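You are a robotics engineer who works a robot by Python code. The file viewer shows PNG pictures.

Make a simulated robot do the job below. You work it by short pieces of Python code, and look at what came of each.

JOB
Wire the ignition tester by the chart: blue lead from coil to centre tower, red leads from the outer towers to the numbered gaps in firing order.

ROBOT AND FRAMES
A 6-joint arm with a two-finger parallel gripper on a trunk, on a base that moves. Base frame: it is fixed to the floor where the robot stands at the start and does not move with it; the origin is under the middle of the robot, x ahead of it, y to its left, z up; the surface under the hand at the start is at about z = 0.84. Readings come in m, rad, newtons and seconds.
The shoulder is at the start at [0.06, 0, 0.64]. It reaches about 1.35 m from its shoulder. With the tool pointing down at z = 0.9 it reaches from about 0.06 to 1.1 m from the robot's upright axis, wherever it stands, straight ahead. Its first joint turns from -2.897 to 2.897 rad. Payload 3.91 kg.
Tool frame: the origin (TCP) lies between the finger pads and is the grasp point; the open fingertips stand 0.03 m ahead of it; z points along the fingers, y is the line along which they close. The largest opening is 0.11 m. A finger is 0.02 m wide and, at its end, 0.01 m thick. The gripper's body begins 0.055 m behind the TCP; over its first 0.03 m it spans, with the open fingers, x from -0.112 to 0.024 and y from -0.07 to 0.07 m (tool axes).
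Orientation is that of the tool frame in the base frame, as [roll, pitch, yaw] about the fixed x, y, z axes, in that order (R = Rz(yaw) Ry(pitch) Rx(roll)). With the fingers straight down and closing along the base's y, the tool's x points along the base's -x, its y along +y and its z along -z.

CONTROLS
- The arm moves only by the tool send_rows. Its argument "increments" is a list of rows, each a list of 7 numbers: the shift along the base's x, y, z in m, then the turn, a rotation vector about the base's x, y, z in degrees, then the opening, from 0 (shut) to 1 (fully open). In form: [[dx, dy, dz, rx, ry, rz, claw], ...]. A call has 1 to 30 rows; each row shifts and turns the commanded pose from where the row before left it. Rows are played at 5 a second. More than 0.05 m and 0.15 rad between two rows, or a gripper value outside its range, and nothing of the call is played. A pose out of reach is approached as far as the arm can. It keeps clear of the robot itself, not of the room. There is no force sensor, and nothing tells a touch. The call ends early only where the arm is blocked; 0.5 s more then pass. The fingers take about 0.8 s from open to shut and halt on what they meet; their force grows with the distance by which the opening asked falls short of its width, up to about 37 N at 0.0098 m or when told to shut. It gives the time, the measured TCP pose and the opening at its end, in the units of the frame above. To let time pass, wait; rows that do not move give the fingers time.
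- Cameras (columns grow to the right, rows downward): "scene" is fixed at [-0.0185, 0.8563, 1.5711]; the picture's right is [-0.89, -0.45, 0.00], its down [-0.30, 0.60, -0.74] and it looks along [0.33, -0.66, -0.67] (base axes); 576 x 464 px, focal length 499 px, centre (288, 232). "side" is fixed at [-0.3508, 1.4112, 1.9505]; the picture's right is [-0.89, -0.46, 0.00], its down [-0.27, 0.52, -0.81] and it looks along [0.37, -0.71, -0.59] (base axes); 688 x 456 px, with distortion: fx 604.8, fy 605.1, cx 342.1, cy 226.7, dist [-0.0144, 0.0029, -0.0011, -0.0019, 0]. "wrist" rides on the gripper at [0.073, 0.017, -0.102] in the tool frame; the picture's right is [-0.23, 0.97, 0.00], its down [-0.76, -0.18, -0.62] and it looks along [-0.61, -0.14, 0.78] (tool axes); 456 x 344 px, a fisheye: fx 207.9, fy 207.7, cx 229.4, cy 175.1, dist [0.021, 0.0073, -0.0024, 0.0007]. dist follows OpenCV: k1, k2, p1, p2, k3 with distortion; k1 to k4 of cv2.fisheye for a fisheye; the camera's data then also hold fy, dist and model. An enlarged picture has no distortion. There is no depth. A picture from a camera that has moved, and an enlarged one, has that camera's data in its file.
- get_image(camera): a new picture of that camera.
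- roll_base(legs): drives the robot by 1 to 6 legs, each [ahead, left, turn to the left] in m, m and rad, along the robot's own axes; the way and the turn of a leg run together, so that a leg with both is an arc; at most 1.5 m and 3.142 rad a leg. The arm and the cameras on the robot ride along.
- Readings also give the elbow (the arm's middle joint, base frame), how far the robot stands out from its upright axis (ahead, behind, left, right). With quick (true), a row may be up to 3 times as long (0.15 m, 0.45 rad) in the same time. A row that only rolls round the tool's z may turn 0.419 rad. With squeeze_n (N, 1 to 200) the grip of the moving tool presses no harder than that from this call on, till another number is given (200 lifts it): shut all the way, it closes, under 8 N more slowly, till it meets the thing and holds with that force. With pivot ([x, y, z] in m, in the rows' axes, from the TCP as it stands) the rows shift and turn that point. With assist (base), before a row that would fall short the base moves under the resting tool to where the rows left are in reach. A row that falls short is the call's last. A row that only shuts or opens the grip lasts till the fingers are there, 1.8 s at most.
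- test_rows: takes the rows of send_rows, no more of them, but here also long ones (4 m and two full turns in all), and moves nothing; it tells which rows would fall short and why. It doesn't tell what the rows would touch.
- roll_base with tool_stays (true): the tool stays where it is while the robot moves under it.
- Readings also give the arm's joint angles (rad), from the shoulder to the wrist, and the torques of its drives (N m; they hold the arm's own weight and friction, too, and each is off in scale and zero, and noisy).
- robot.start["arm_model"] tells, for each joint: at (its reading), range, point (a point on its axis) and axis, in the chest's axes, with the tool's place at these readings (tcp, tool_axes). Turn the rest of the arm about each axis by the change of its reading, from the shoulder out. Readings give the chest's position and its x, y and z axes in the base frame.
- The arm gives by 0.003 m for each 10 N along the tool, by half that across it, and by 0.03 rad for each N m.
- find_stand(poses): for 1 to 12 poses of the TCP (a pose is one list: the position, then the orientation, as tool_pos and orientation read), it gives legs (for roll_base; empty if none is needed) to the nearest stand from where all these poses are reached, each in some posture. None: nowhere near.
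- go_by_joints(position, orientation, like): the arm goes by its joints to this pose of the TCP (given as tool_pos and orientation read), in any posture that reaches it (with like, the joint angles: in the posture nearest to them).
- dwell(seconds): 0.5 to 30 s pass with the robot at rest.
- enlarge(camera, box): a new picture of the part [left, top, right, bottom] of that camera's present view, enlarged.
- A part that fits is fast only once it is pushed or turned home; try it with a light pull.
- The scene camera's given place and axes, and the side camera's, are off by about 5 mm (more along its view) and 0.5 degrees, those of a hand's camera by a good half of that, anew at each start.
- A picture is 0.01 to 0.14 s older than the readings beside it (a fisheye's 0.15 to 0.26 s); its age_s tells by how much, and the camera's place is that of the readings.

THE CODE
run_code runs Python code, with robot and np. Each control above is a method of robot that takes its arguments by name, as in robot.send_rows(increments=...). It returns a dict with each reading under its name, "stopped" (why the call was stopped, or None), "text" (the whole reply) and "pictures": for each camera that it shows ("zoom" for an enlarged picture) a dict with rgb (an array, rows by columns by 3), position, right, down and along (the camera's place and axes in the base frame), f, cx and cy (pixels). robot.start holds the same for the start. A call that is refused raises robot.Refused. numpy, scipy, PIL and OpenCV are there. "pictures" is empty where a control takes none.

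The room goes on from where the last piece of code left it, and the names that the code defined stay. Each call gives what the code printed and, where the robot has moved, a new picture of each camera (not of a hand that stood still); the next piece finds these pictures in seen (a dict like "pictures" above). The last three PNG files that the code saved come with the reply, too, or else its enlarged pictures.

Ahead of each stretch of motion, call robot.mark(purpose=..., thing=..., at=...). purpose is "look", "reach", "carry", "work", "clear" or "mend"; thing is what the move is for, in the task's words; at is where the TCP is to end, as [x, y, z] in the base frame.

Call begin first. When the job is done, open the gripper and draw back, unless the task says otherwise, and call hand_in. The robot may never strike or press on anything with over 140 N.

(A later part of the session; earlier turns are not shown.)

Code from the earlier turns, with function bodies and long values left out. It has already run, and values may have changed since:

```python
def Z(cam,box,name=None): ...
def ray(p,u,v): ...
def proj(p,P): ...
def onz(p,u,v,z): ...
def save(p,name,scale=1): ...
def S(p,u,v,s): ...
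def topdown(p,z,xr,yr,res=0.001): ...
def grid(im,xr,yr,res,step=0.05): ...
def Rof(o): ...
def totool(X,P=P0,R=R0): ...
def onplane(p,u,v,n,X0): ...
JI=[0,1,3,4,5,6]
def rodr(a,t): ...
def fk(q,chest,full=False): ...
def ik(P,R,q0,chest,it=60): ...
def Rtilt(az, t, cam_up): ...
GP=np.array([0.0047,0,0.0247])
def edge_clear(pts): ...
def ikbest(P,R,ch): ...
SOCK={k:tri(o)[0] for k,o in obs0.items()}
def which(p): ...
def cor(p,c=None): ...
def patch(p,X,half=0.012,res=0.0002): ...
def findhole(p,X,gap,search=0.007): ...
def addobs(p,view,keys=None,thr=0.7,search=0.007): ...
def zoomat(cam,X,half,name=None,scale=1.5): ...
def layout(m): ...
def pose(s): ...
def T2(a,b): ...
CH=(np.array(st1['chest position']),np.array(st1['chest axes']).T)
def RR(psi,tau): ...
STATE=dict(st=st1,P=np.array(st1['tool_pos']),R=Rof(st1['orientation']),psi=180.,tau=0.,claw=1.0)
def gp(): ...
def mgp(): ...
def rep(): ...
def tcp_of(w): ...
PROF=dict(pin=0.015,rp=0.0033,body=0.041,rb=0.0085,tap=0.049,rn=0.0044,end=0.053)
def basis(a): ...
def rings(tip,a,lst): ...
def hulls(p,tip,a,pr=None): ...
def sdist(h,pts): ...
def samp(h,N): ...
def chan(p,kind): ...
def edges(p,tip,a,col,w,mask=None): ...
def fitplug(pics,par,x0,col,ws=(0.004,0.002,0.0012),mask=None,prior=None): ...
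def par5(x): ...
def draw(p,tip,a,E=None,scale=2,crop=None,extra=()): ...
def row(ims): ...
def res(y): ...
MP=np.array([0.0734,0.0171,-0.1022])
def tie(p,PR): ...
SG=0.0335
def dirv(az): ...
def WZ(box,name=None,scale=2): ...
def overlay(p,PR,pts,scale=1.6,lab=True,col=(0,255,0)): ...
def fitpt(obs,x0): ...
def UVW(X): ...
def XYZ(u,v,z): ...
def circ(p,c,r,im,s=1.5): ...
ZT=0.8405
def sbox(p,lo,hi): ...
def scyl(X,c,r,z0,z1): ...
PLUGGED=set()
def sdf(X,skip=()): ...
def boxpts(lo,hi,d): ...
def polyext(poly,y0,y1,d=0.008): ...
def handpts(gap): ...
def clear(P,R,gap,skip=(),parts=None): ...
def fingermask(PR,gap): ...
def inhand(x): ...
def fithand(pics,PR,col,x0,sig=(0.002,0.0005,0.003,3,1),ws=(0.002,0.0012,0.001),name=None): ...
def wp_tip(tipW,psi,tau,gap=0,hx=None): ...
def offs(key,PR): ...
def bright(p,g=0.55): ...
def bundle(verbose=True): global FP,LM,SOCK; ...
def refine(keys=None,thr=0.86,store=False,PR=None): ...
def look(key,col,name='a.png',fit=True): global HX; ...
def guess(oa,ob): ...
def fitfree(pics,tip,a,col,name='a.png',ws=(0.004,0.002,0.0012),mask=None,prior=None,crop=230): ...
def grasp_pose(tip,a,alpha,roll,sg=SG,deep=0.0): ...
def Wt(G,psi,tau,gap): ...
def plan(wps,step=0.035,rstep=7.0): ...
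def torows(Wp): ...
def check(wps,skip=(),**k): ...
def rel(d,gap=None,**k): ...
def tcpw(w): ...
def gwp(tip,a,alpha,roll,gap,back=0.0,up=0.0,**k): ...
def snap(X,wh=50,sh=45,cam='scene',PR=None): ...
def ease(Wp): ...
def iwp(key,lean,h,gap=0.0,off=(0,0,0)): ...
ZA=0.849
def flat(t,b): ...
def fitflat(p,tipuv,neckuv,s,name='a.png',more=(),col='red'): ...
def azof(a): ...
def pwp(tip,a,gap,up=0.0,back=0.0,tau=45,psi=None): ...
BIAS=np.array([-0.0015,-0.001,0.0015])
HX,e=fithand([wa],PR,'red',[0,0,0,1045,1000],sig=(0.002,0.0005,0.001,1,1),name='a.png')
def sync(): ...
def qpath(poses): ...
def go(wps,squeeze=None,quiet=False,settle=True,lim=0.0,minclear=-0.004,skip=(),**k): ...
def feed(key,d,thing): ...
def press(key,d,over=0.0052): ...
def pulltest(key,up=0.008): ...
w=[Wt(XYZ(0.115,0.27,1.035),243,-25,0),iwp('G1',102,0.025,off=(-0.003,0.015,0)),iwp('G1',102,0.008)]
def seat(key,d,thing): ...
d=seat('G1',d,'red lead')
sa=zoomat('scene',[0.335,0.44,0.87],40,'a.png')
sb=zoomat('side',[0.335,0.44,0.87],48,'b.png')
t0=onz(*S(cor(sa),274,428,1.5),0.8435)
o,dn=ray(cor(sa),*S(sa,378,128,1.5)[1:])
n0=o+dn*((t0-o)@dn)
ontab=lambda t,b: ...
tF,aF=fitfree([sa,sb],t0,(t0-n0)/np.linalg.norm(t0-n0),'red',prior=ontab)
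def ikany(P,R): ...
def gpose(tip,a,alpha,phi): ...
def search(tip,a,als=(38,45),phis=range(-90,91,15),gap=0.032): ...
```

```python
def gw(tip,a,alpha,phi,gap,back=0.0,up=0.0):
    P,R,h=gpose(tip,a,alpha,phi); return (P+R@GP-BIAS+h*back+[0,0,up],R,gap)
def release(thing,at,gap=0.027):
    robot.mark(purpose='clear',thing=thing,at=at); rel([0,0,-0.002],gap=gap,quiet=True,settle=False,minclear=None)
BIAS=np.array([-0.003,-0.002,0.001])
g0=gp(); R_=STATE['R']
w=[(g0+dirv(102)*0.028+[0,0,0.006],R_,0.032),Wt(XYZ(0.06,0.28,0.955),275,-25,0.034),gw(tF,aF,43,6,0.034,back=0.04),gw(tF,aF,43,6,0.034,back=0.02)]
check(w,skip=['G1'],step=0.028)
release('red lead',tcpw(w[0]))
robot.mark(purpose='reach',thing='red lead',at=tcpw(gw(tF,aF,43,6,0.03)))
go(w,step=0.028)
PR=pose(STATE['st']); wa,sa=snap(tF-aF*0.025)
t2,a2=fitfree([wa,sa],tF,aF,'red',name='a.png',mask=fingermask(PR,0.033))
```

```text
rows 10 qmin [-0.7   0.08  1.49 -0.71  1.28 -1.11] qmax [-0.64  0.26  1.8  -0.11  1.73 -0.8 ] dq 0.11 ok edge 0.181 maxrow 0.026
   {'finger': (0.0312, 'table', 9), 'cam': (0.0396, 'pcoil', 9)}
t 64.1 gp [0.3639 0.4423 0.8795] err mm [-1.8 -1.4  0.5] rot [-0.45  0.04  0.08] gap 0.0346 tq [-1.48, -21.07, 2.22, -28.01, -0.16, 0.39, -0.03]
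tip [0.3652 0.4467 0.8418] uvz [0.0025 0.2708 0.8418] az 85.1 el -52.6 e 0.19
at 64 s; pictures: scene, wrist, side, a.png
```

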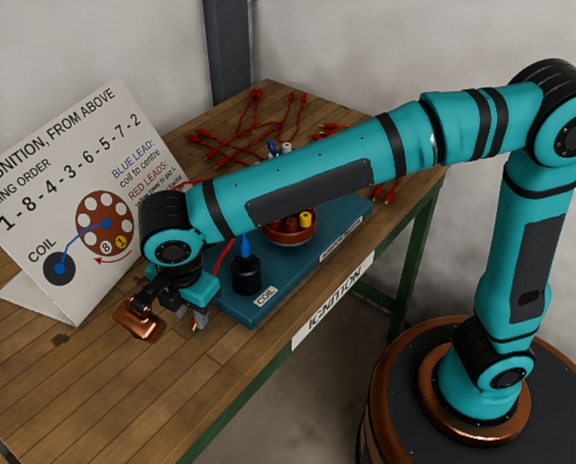

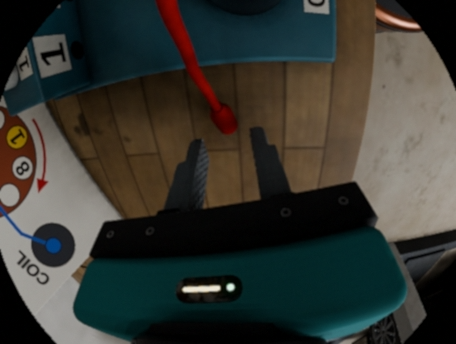

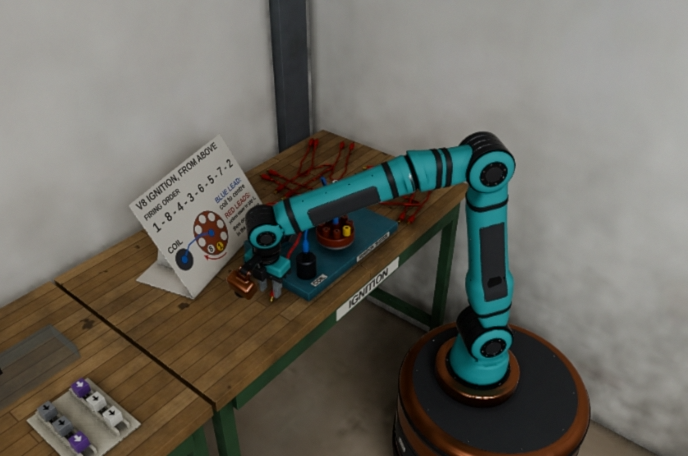

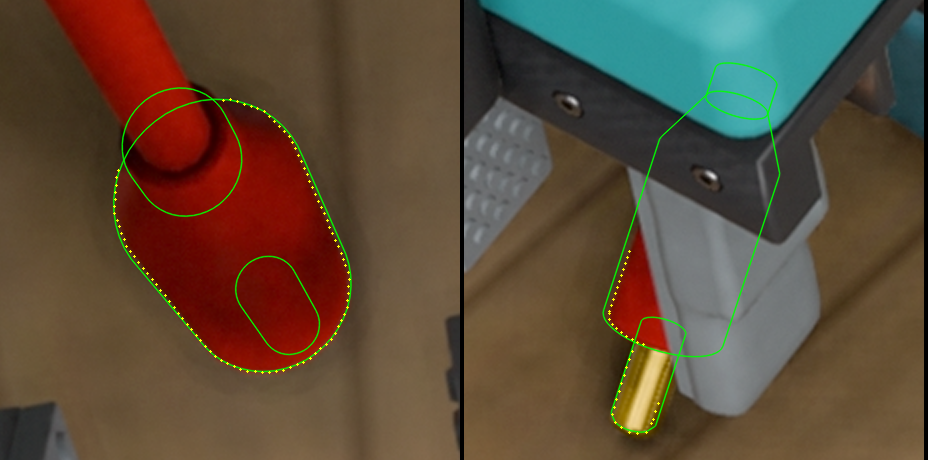

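```python
PROF['rb']=0.0084
def grab(t2,a2,PR,al,name='a.png',cam='scene',sig=(0.002,0.0005,0.0015,2,1)):
    global HX
    dG=(t2-a2*SG)-(PR[0]+PR[1]@GP); at=PR[1].T@a2; print('dG',dG,'axis in tool',at)
    rel(dG,gap=min(0.03,STATE['claw']*0.11),step=0.01,quiet=True,settle=False); rel([0,0,0],gap=0.0,settle=False)
    PR=pose(STATE['st']); wa=tie(Z('wrist',[185,95,275,185]),PR)
    HX,e=fithand([wa],PR,'red',[0,0,0,1000+np.degrees(np.arctan2(-at[0],at[2])),1000],sig=sig,name=name); print('HX',(HX[:3]*1000).round(2),(HX[3:]-1000).round(1),'e %.2f'%e)
grab(t2,a2,PR,43)
g0=gp()
w=[(g0+[-0.005,0,0.04],STATE['R'],0),Wt(XYZ(-0.085,0.21,0.985),285,-25,0),iwp(XYZ(-0.085,0.08,0.951),128,0.025),iwp('T1',135,0.018,off=(-0.006,0.006,0)),iwp('T1',135,0.007)]
check(w,step=0.028)
```

```text
dG [-0.0004 -0.0159 -0.0111] axis in tool [-0.679   0.0263  0.7336]
t 65.6 gp [0.3638 0.4259 0.8689] err mm [-1.5 -1.9  1. ] rot [-0.04  0.31 -0.06] gap 0.0153 tq [-2.44, -19.3, 2.56, -26.63, -0.08, 0.33, 0.08]
HX [ 0.5   0.09 -0.01] [44.1  1.7] e 0.05
rows 15 qmin [-0.88 -0.37  1.75 -0.79  1.3  -1.53] qmax [-0.65  0.05  2.13 -0.11  1.66 -0.84] dq 0.09 ok edge 0.213 maxrow 0.028
   {'finger': (0.0223, 'pC', 14)}
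at 66 s; pictures: scene, wrist, side, a.png
```

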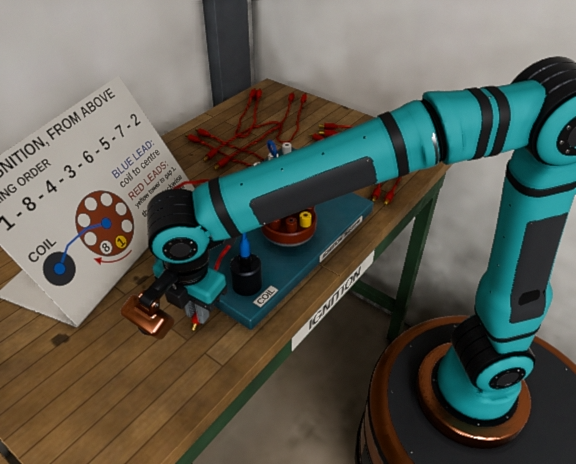

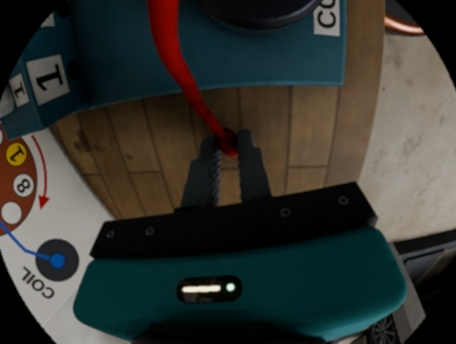

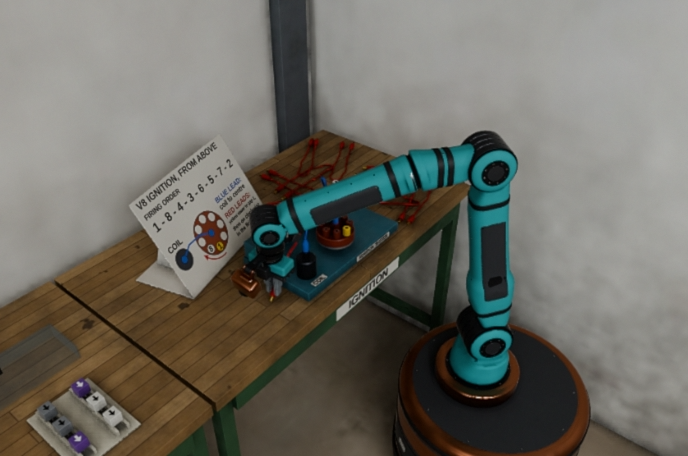

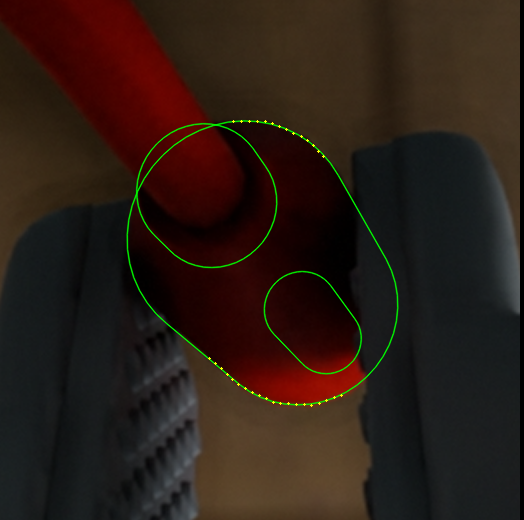

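```python
def look(key,col='red',name='a.png',sig=(0.002,0.0005,0.001,1.5,1),update=True):
    global HX
    PR=refine(); w=tie(Z('wrist',[185,95,275,185]),PR)
    x,e=fithand([w],PR,col,HX,sig=sig); print('in hand',(x[:3]*1000).round(2),(x[3:]-1000).round(1),'e %.2f'%e)
    if update: HX=x
    d=offs(key,PR); t,a=inhand(HX); T,A=PR[0]+PR[1]@t,PR[1]@a
    s=zoomat('scene',SOCK[key]+[0,0,0.015],40)
    if name: save(row([draw(bright(w),T,A,extra=[(SOCK[key]-[0,0,.0012],0.0105),(SOCK[key],0.0046)],crop=300),draw(bright(s,.8),T,A,extra=[(SOCK[key],0.0046)],crop=300)]),name)
    return PR,d
robot.mark(purpose='carry',thing='red lead',at=tcpw(iwp('T1',135,-0.014)))
go(w,step=0.028)
PR,d=look('T1')
save(Z('side',[230,130,400,300]),'b.png',1.5)
```

```text
t 69.5 gp [0.2738 0.1889 0.9921] err mm [-1.1 -3.2  2.1] rot [-0.25  0.01  0.13] gap 0.0152 tq [-1.32, -1.39, 3.34, -28.0, -0.92, 0.67, 0.15]
holes ['T3', 'T4', 'T6', 'T7', 'G3', 'G5', 'G6'] res 0.35 vs reading [-0.8  0.7 -0.9] vs cmd [-1.9 -2.6  1.2] sd [0.06 0.06 0.18]
in hand [ 0.66 -0.03 -0.13] [44.8  1.3] e 0.07
tip-hole mm [ 1.11 -0.35  7.32] axis [-0.027 -0.014 -1.   ]
at 70 s; pictures: scene, wrist, side, a.png, b.png
```

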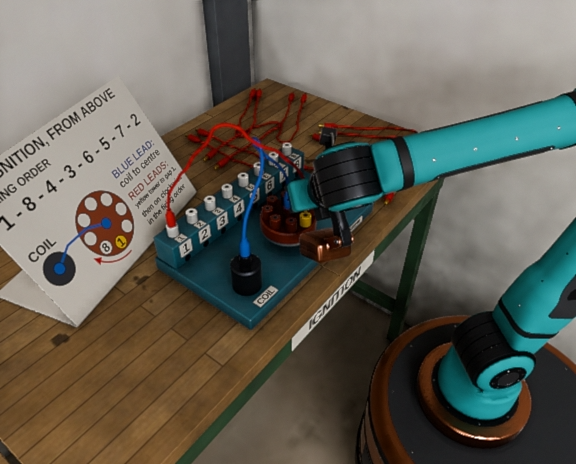

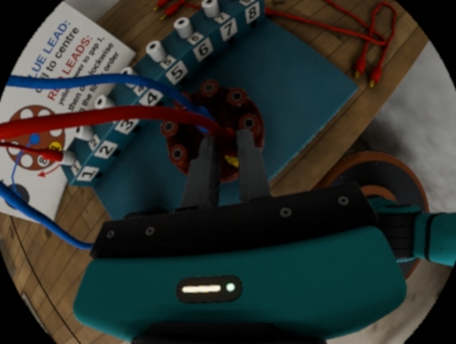

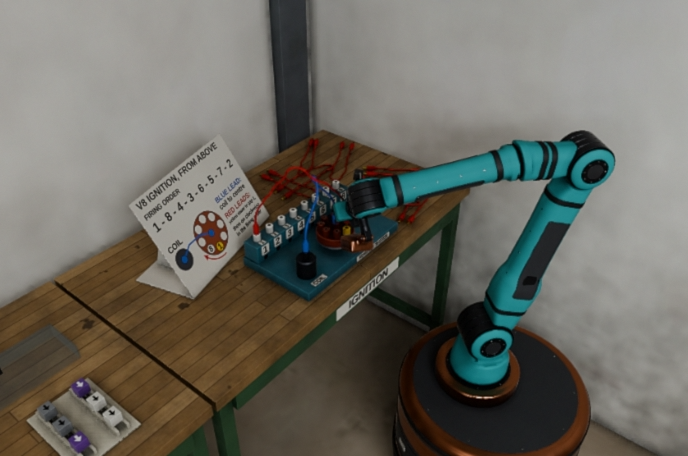

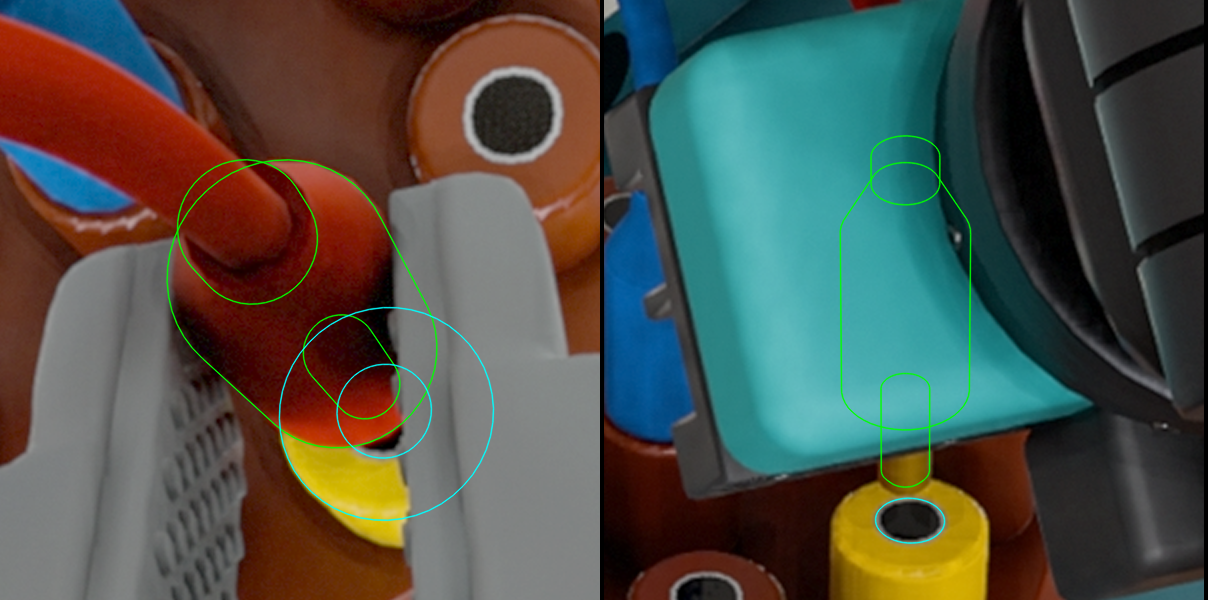

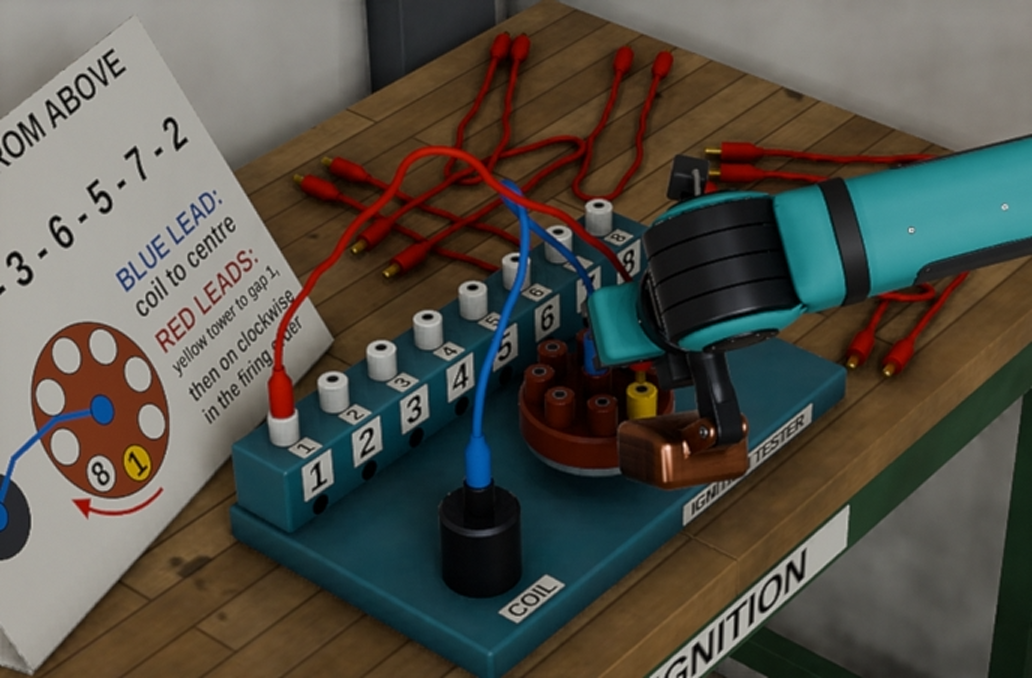

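```python
d=seat('T1',d,'red lead')
wR=tie(Z('wrist',[250,0,400,100]),refine()); save(wR,'a.png',2)
sR=Z('scene',[180,80,320,190]); save(sR,'b.png',1.8)
```

```text
t 70.9 gp [0.2733 0.1904 0.9779] err mm [-0.5 -2.1  1.2] rot [-0.28 -0.13  0.15] gap 0.0152 tq [-0.88, -0.05, 3.05, -24.6, -0.08, 1.29, 0.0]
holes ['T8', 'T3', 'T4', 'T6', 'T7', 'G3', 'G5', 'G6', 'G2'] res 0.52 vs reading [-1.9 -0.5  0.1] vs cmd [-2.4 -2.6  1.3] sd [0.06 0.07 0.17]
tip-hole mm [-0.43 -0.03 -5.9 ] axis [-0.024 -0.014 -1.   ]
t 72.6 gp [0.2725 0.1901 0.9703] err mm [-1.3 -2.4  7.2] rot [-0.71 -0.91  0.11] gap 0.0152 tq [-3.07, 3.55, 2.39, -13.63, 2.68, 0.41, -0.18]
holes ['T8', 'T3', 'T4', 'T6', 'T7', 'G3', 'G5', 'G6', 'G2'] res 0.56 vs reading [-1.4 -0.1 -0.1] vs cmd [-2.7 -2.5  7. ] sd [0.07 0.07 0.17]
tip-hole mm [ -0.42  -0.11 -13.67] axis [-0.014 -0.018 -1.   ]
t 73.5 gp [0.2722 0.1899 0.97  ] err mm [-1.6 -2.6 -1.2] rot [-0.21  0.05  0.01] gap 0.0149 tq [-2.27, -3.46, 1.69, -32.03, -1.65, 0.6, 0.02]
holes ['T8', 'T3', 'T4', 'T7', 'G3', 'G5', 'G2'] res 0.36 vs reading [-0.9 -0.   0.4] vs cmd [-2.5 -2.7 -0.9] sd [0.1  0.08 0.22]
tip-hole mm [ -0.54  -0.06 -13.57] axis [-0.027 -0.013 -1.   ]
HOLDS T1
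holes ['T3', 'T4', 'T8', 'T7', 'G3', 'G5', 'G2'] res 0.29 vs reading [-0.9 -0.   0.3] vs cmd [-2.5 -2.6 -1. ] sd [0.06 0.04 0.13]
at 74 s; pictures: scene, wrist, side, a.png, b.png
```

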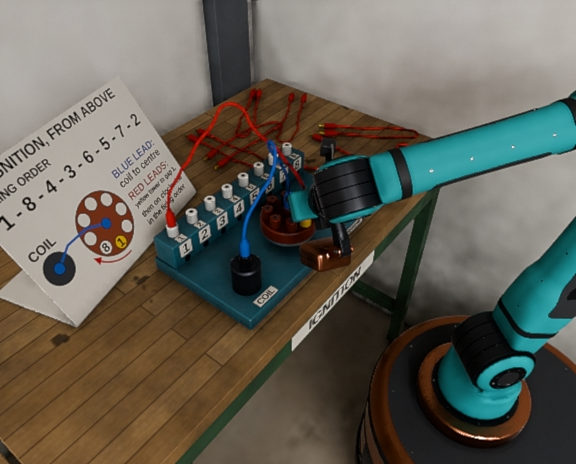

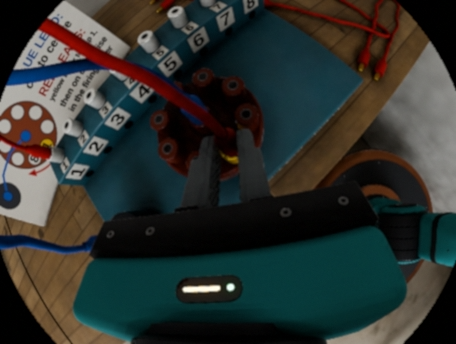

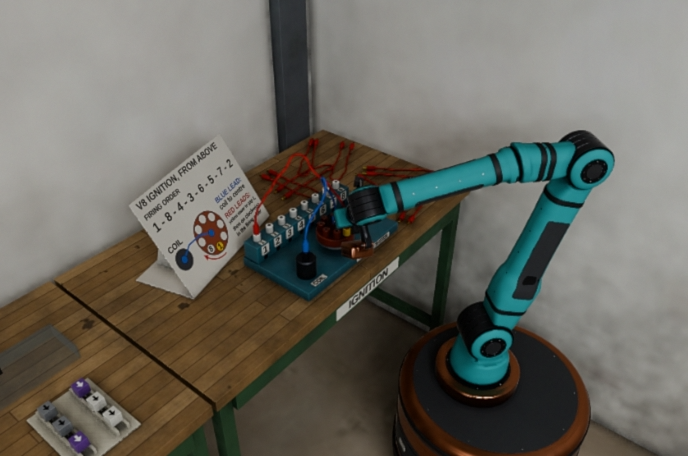

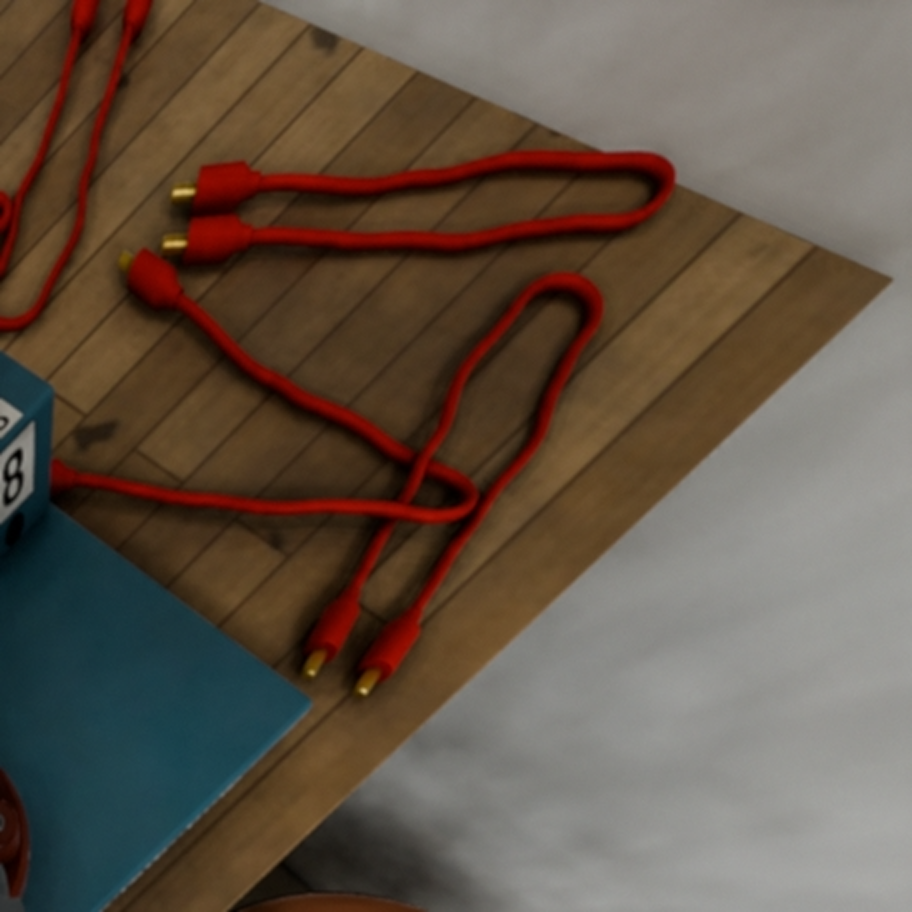

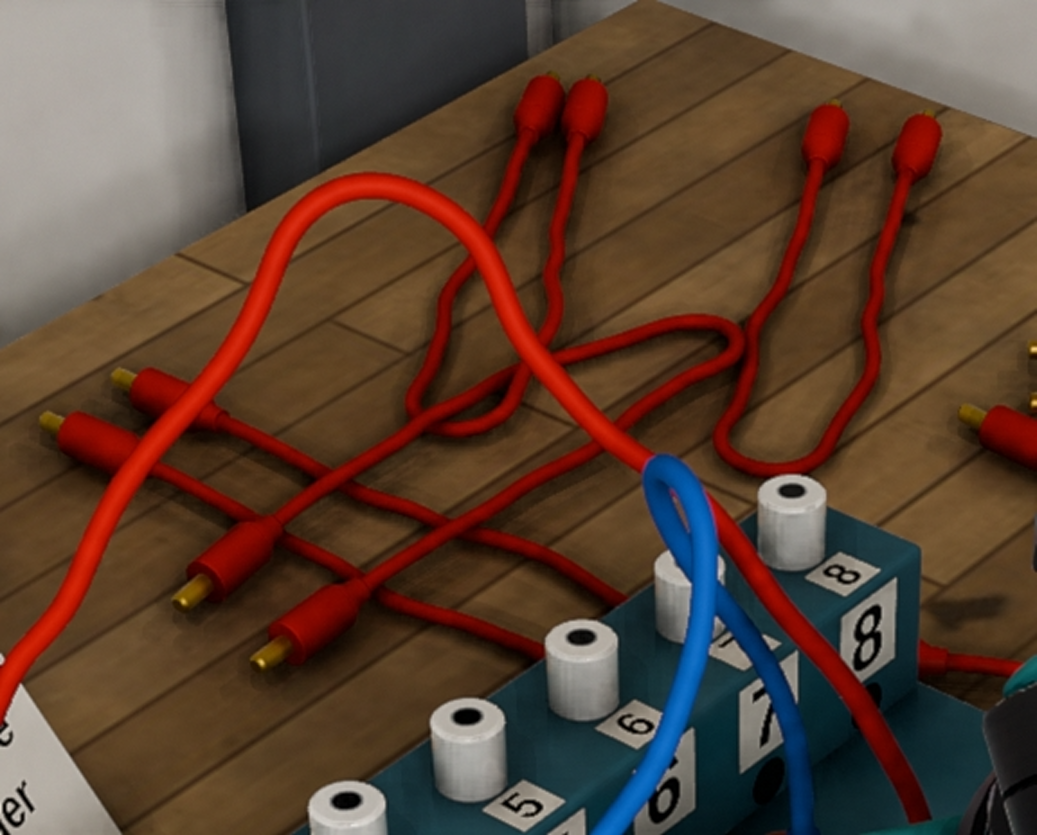

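```python
xr=(0.08,0.80);yr=(-0.52,0.05)
PRt=wR['PR']
def mosaic(pics,z,xr,yr,res=0.0008):
    out=None
    for p in pics:
        im=topdown(cor(p),z,xr,yr,res)
        out=im if out is None else np.where((im.min(2)>0)[...,None]|(im.max(2)>25)[...,None],im,out)
    return grid(out,xr,yr,res)
wL=tie(Z('wrist',[130,0,280,60]),PRt)
save(mosaic([bright(wL,.7),bright(wR,.7)],0.846,xr,yr),'a.png')
sR2=Z('scene',[290,105,430,215])
save(mosaic([sR2,sR],0.846,xr,yr),'b.png')
```

```text
at 74 s; pictures: a.png, b.png
```

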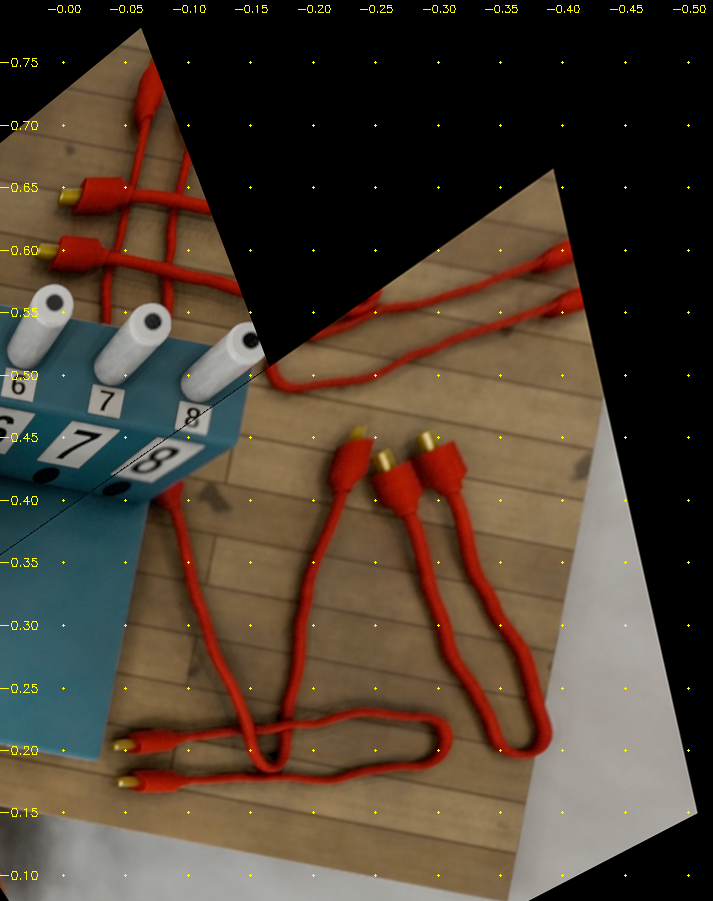

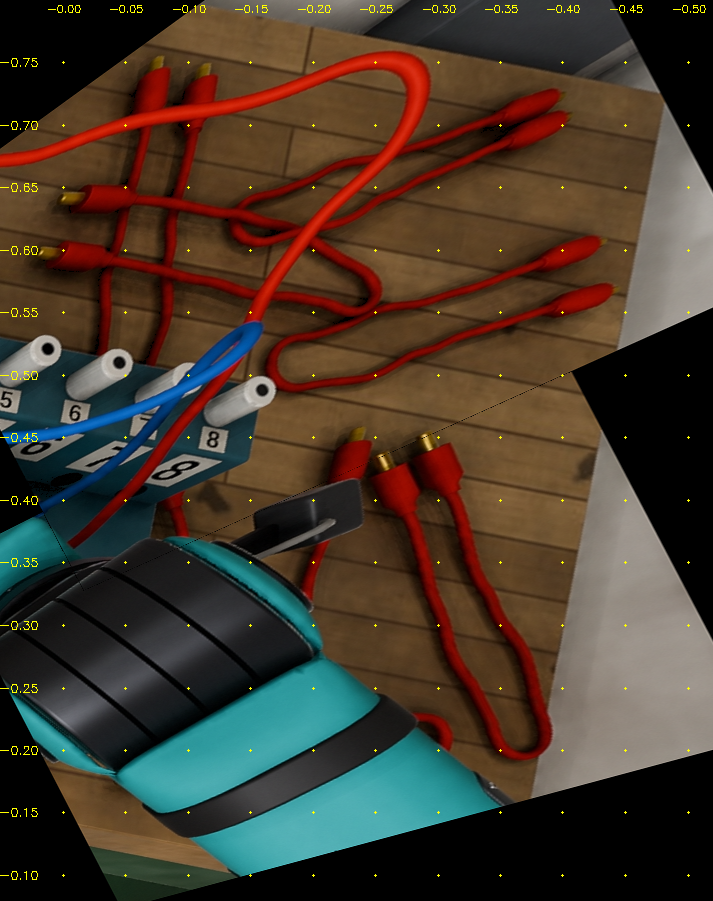

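```python
def pix(p,X,s=1): return ((proj(cor(p),X)[0]+.5)*s-.5)
sH=zoomat('scene',[0.19,-0.07,0.85],36); wH=tie(Z('wrist',[345,45,405,100]),PRt)
tH2,aH2=fitfree([sH,wH],np.array([0.176,-0.044,ZA]),dirv(92),'red',name='a.png',ws=(0.005,0.003,0.0015,0.001))
tH1,aH1=fitfree([sH,wH],np.array([0.203,-0.041,ZA]),dirv(98),'red',name='b.png',ws=(0.005,0.003,0.0015,0.001))
print(np.linalg.norm((tH2-aH2*SG)-(tH1-aH1*SG)))
```

```text
tip [ 0.1741 -0.0448  0.8446] uvz [-0.0926 -0.2479  0.8446] az 91.8 el -0.8 e 0.07
tip [ 0.2031 -0.042   0.8435] uvz [-0.0647 -0.2398  0.8435] az 97.0 el -2.0 e 0.10
0.03211011835258038
at 74 s; pictures: a.png, b.png
```

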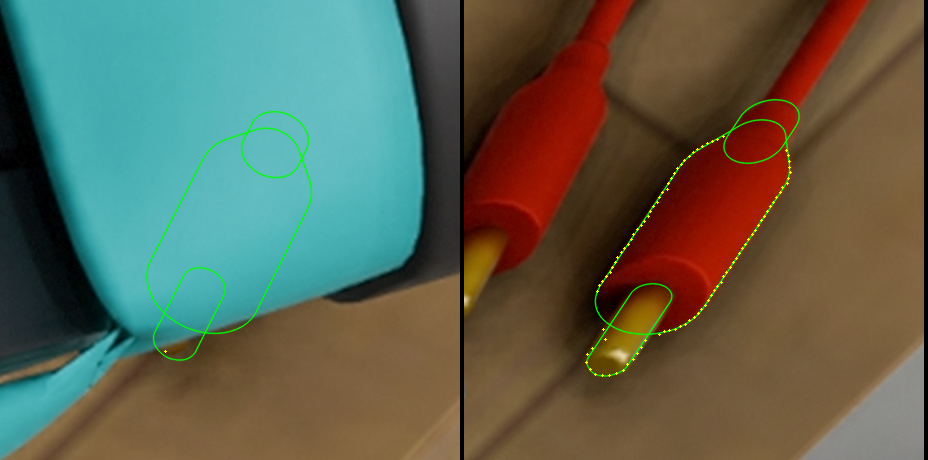

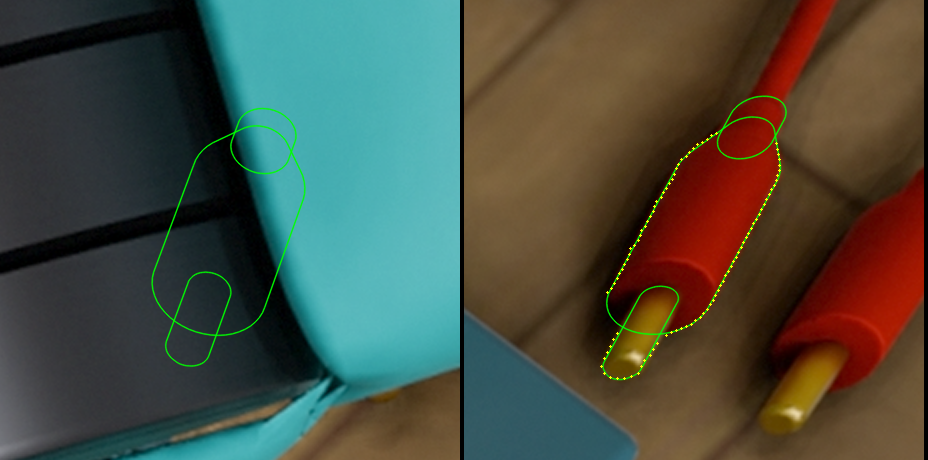

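```python
tH2,aH2=fitfree([wH],tH2+[0,0.003,0.004],aH2,'red',name=None,ws=(0.004,0.002,0.001),prior=lambda t,b:10*flat(t,b))
tH1,aH1=fitfree([wH],tH1+[0,0.003,0.004],aH1,'red',name=None,ws=(0.004,0.002,0.001),prior=lambda t,b:10*flat(t,b))
CABLES={}
def stubs():
    out={k:np.array([SOCK[k]+[0,0,z] for z in np.arange(0.04,0.125,0.01)]) for k in PLUGGED}; out.update(CABLES); return out
from scipy.spatial import cKDTree
def soft(wps,skip=(),**k):
    Wp=plan(wps,**k); rows,poses=torows(Wp); worst={}
    for i,((P,R),w) in enumerate(zip(poses,Wp)):
        for a,pts in handpts(max(w[2],0.0172)).items():
            T=cKDTree(pts@R.T+P+BIAS)
            for c,X in stubs().items():
                if c in skip: continue
                d=T.query(X)[0].min()
                if d<0.025 and (c not in worst or d<worst[c][0]): worst[c]=(round(float(d),3),a,i)
    print('   cables near:',worst)
BIAS=np.array([-0.002,-0.002,0.001])
g0=gp(); R_=STATE['R']
w=[(g0+dirv(135)*0.03+[0,0,0.006],R_,0.028),Wt(XYZ(-0.135,0.0,0.985),312,-40,0.028),Wt(XYZ(-0.135,-0.13,0.975),295,-10,0.028),Wt(XYZ(-0.10,-0.26,0.92),275,33,0.027),pwp(tH2,aH2,0.027,up=0.018,back=0.002)]
check(w,skip=['T1']); soft(w)
```

```text
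tip [ 0.1746 -0.0431  0.8466] uvz [-0.0925 -0.2462  0.8466] az 91.4 el -0.0 e 0.10
tip [ 0.2037 -0.0372  0.849 ] uvz [-0.065 -0.235  0.849] az 96.5 el -0.0 e 0.14
rows 17 qmin [-0.84 -0.55  2.13 -0.78  1.39 -2.46] qmax [ 0.77 -0.18  2.21  0.52  1.72 -1.4 ] dq 0.17 ok edge 0.236 maxrow 0.036
   {'finger': (0.0166, 'table', 16)}
   cables near: {}
at 74 s; pictures: none, as the robot has not moved
```

```python
def toz(p,t,z=ZA):
    o=cor(p)['position']; return o+(t-o)*(z-o[2])/(t[2]-o[2])
tH2=toz(wH,tH2); aH2=dirv(azof(aH2)); print(tH2)
w[-1]=pwp(tH2,aH2,0.027,up=0.018,back=0.002)
release('red lead',tcpw(w[1]))
robot.mark(purpose='reach',thing='red lead',at=tcpw(pwp(tH2,aH2,0.03)))
go(w,step=0.038,rstep=7.5)
PR=pose(STATE['st']); wa,sa=snap(tH2-aH2*0.025)
t2,a2=fitfree([wa,sa],tH2,aH2,'red',name='a.png',mask=fingermask(PR,0.027))
sb=Z('scene',[150,80,330,260]); save(sb,'b.png',1.6)
```

```text
[ 0.1751 -0.0408  0.849 ]
t 79.4 gp [ 0.1764 -0.0763  0.8661] err mm [-1.6 -1.9  0.1] rot [0.03 0.15 0.13] gap 0.0273 tq [-1.13, -7.82, 3.13, -23.67, 0.74, 1.5, 0.06]
tip [ 0.1753 -0.0419  0.848 ] uvz [-0.092 -0.245  0.848] az 92.0 el -1.3 e 0.33
at 79 s; pictures: scene, wrist, side, a.png, b.png
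```

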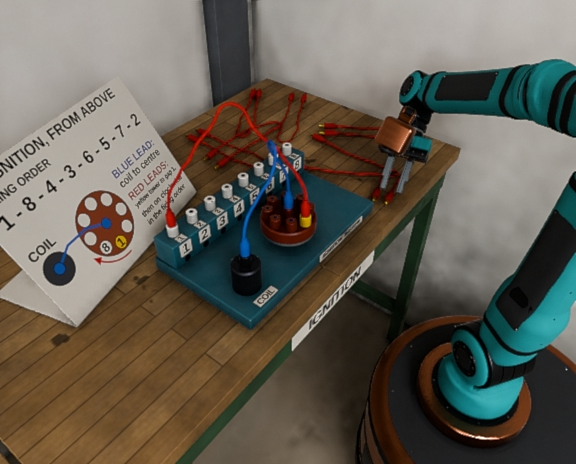

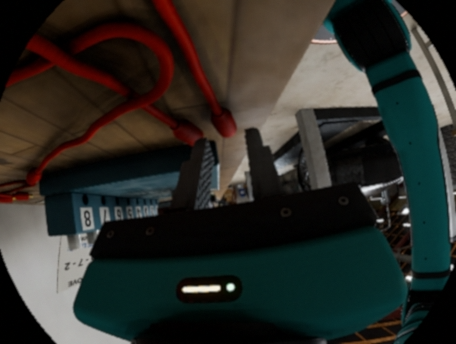

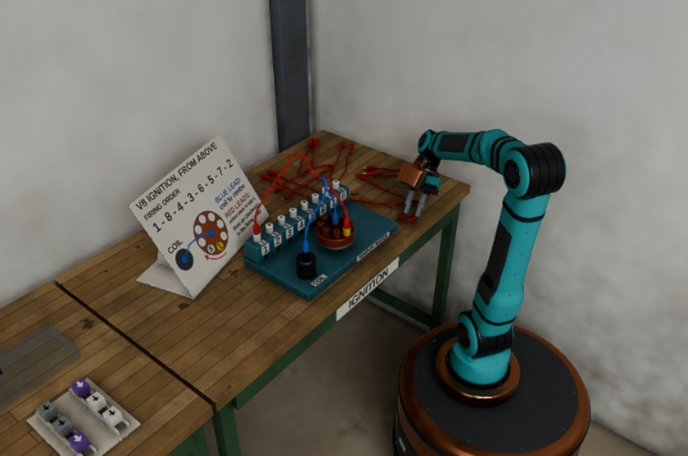

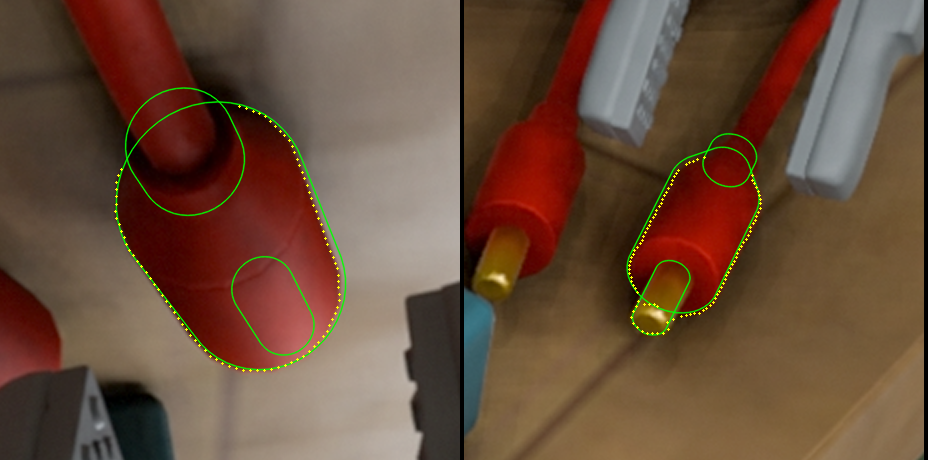

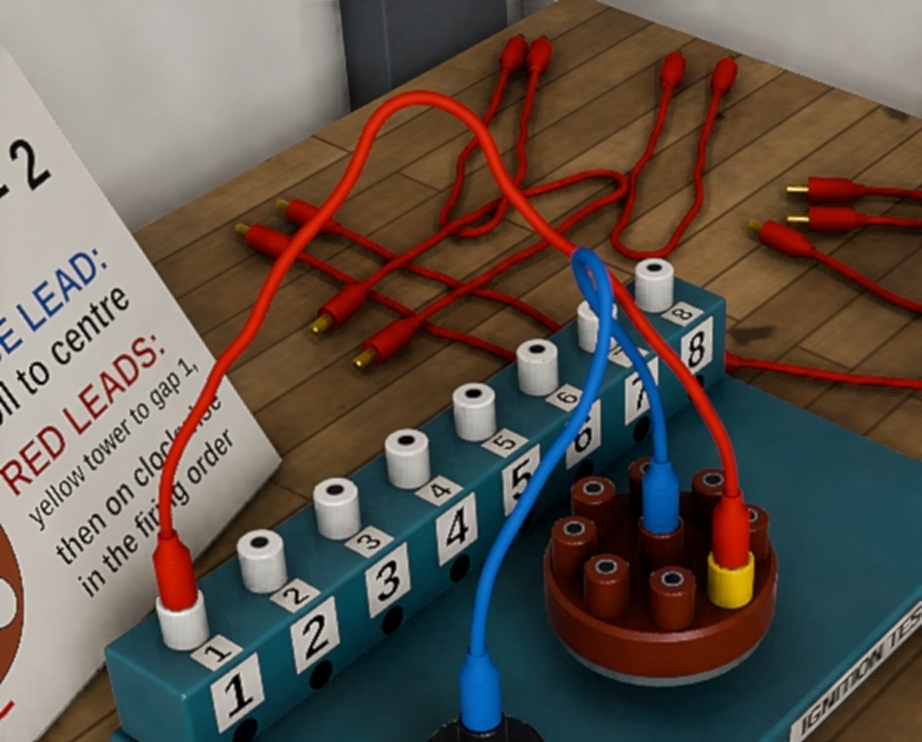

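```python
rel([0,0,-0.004],gap=0.024,quiet=True,settle=False)
PR2=(PR[0]+[0,0,-0.004],PR[1])
grab(t2,a2,PR2,45,sig=(0.002,0.0005,0.001,1,1))
g0=gp()
w=[(g0+[0.0,0.0,0.035],STATE['R'],0),Wt(XYZ(-0.02,-0.215,0.985),296,0,0),iwp('G8',143,0.03,off=(-0.03,0.003,0)),iwp('G8',145,0.007)]
check(w,step=0.028); soft(w)
```

```text
dG [ 0.0001  0.0008 -0.0134] axis in tool [-0.6909  0.0074  0.7229]
t 81.7 gp [ 0.1766 -0.0756  0.8494] err mm [-1.4 -2.1  0.9] rot [ 0.14  0.19 -0.06] gap 0.0155 tq [-0.91, -9.36, 2.3, -23.11, 0.48, 1.77, -0.11]
HX [1.01 0.15 0.06] [43.8  0.2] e 0.07
rows 19 qmin [-0.02 -0.37  1.98 -0.6   0.78 -2.44] qmax [ 0.77 -0.19  2.2   0.53  1.76 -2.19] dq 0.09 ok edge 0.236 maxrow 0.027
   {'finger': (0.0266, 'G8', 18), 'copper': (0.0396, 'T7', 18)}
   cables near: {}
at 82 s; pictures: scene, wrist, side, a.png
```

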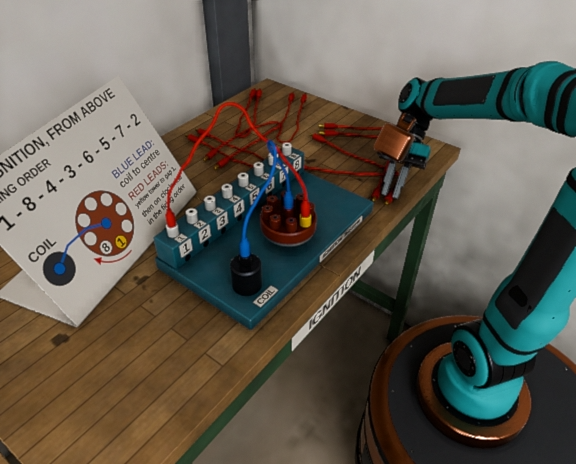

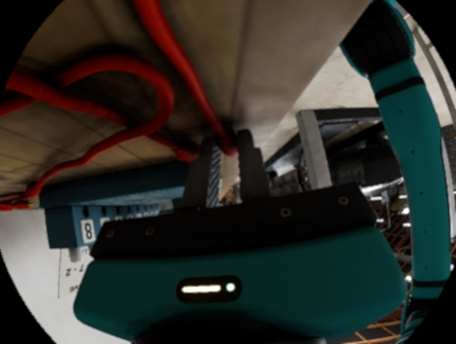

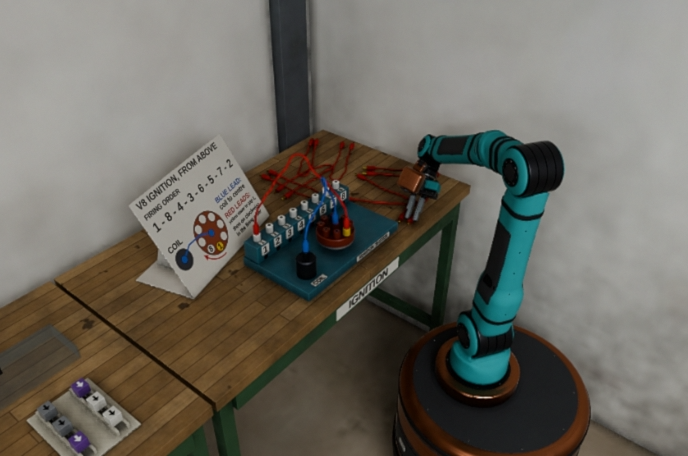

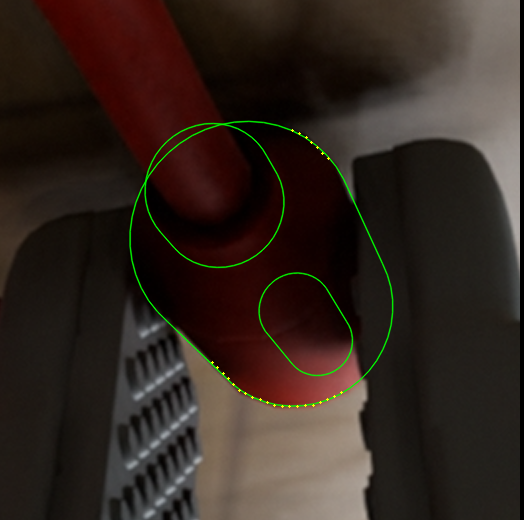

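```python
robot.mark(purpose='carry',thing='red lead',at=tcpw(iwp('G8',145,-0.014)))
go(w,step=0.026,rstep=6.5)
PR,d=look('G8')
save(Z('side',[300,110,470,250]),'b.png',1.5)
```

```text
t 86.6 gp [ 0.4155 -0.0153  0.9883] err mm [-2.1 -1.2  1.2] rot [ 0.14 -0.13 -0.11] gap 0.0155 tq [-2.05, -4.34, 3.01, -29.32, -0.7, -0.19, 0.01]
holes ['G6'] res 0.00 vs reading [-1.5  0.1 -0.5] vs cmd [-3.6 -1.1  0.7] sd [0.39 0.43 0.9 ]
in hand [1.27 0.04 0.01] [44.9  0.2] e 0.05
tip-hole mm [-1.86  1.29  6.75] axis [-0.017  0.011 -1.   ]
at 87 s; pictures: scene, wrist, side, a.png, b.png
```

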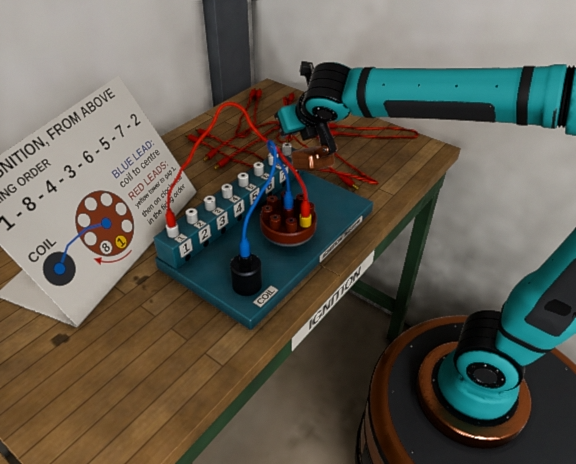

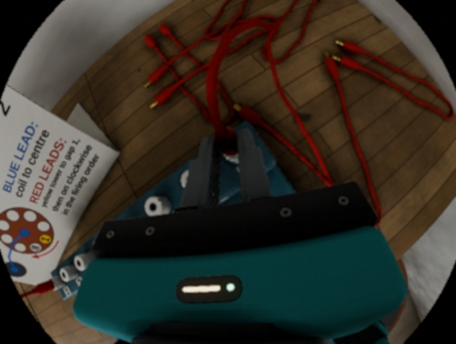

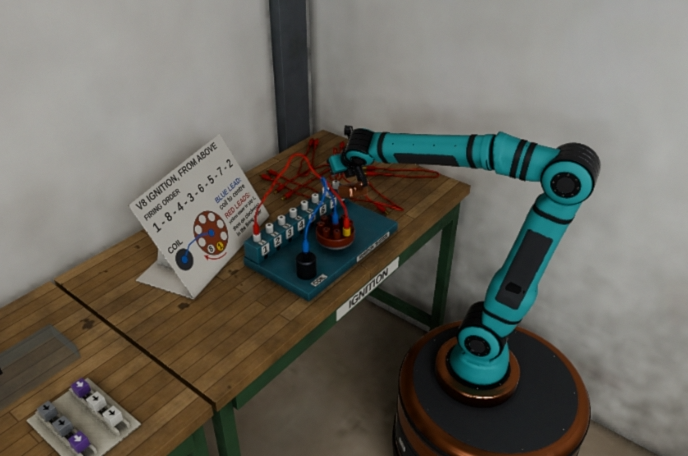

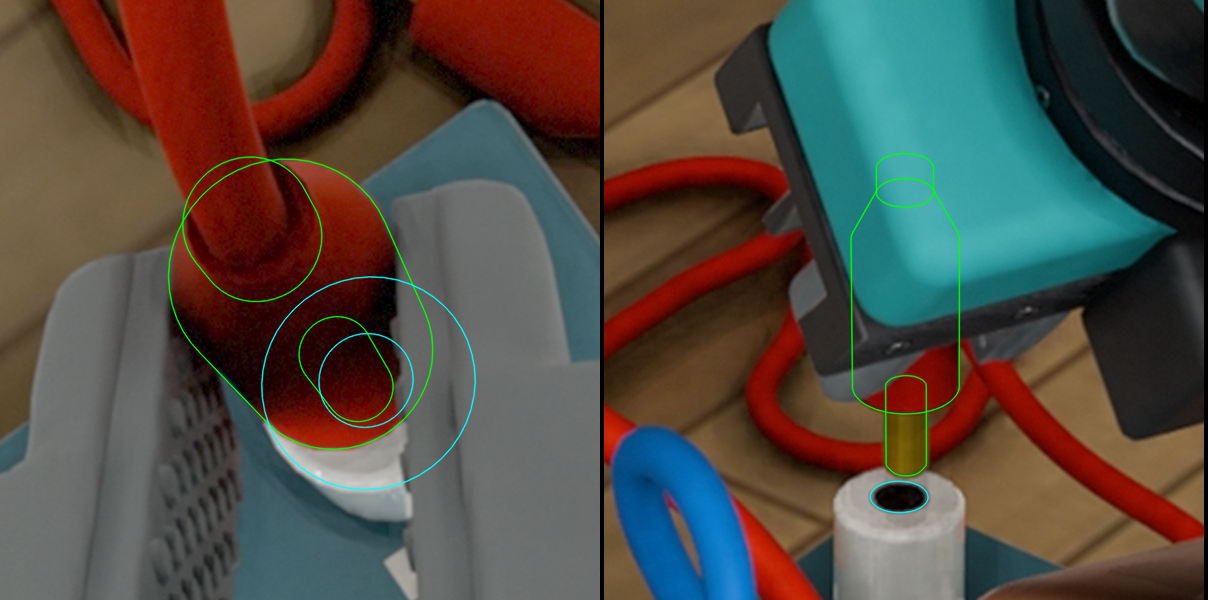

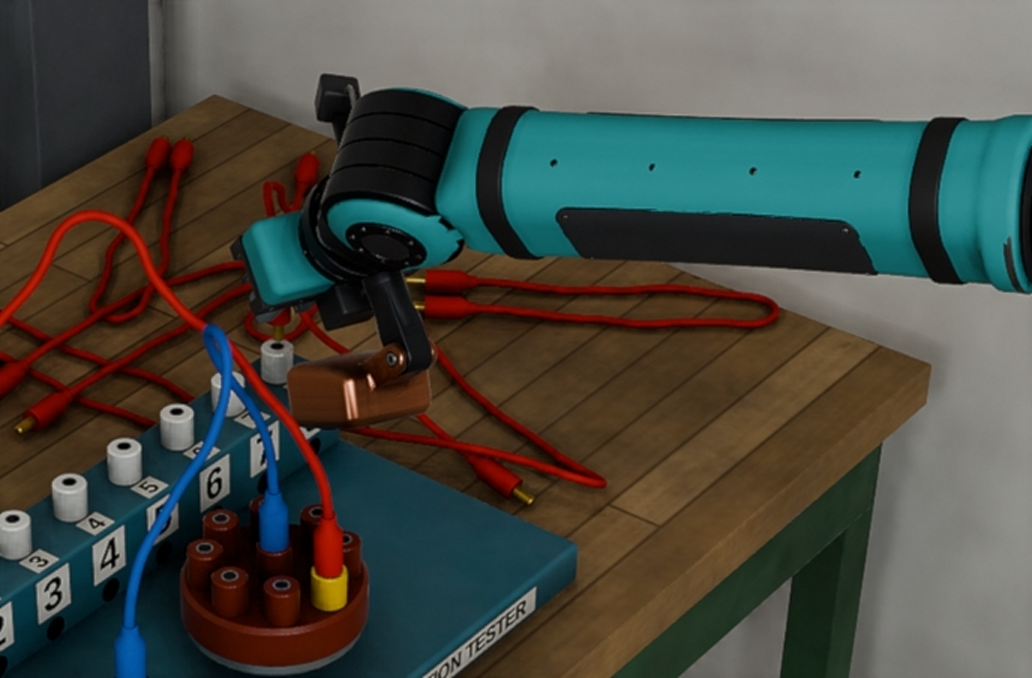

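```python
dG8=d
sa=Z('scene',[325,150,397,208]); save(sa,'b.png',1.5); sb=Z('side',[355,175,425,225]); save(sb,'c.png',1.3)
```

```text
at 87 s; pictures: b.png, c.png
```

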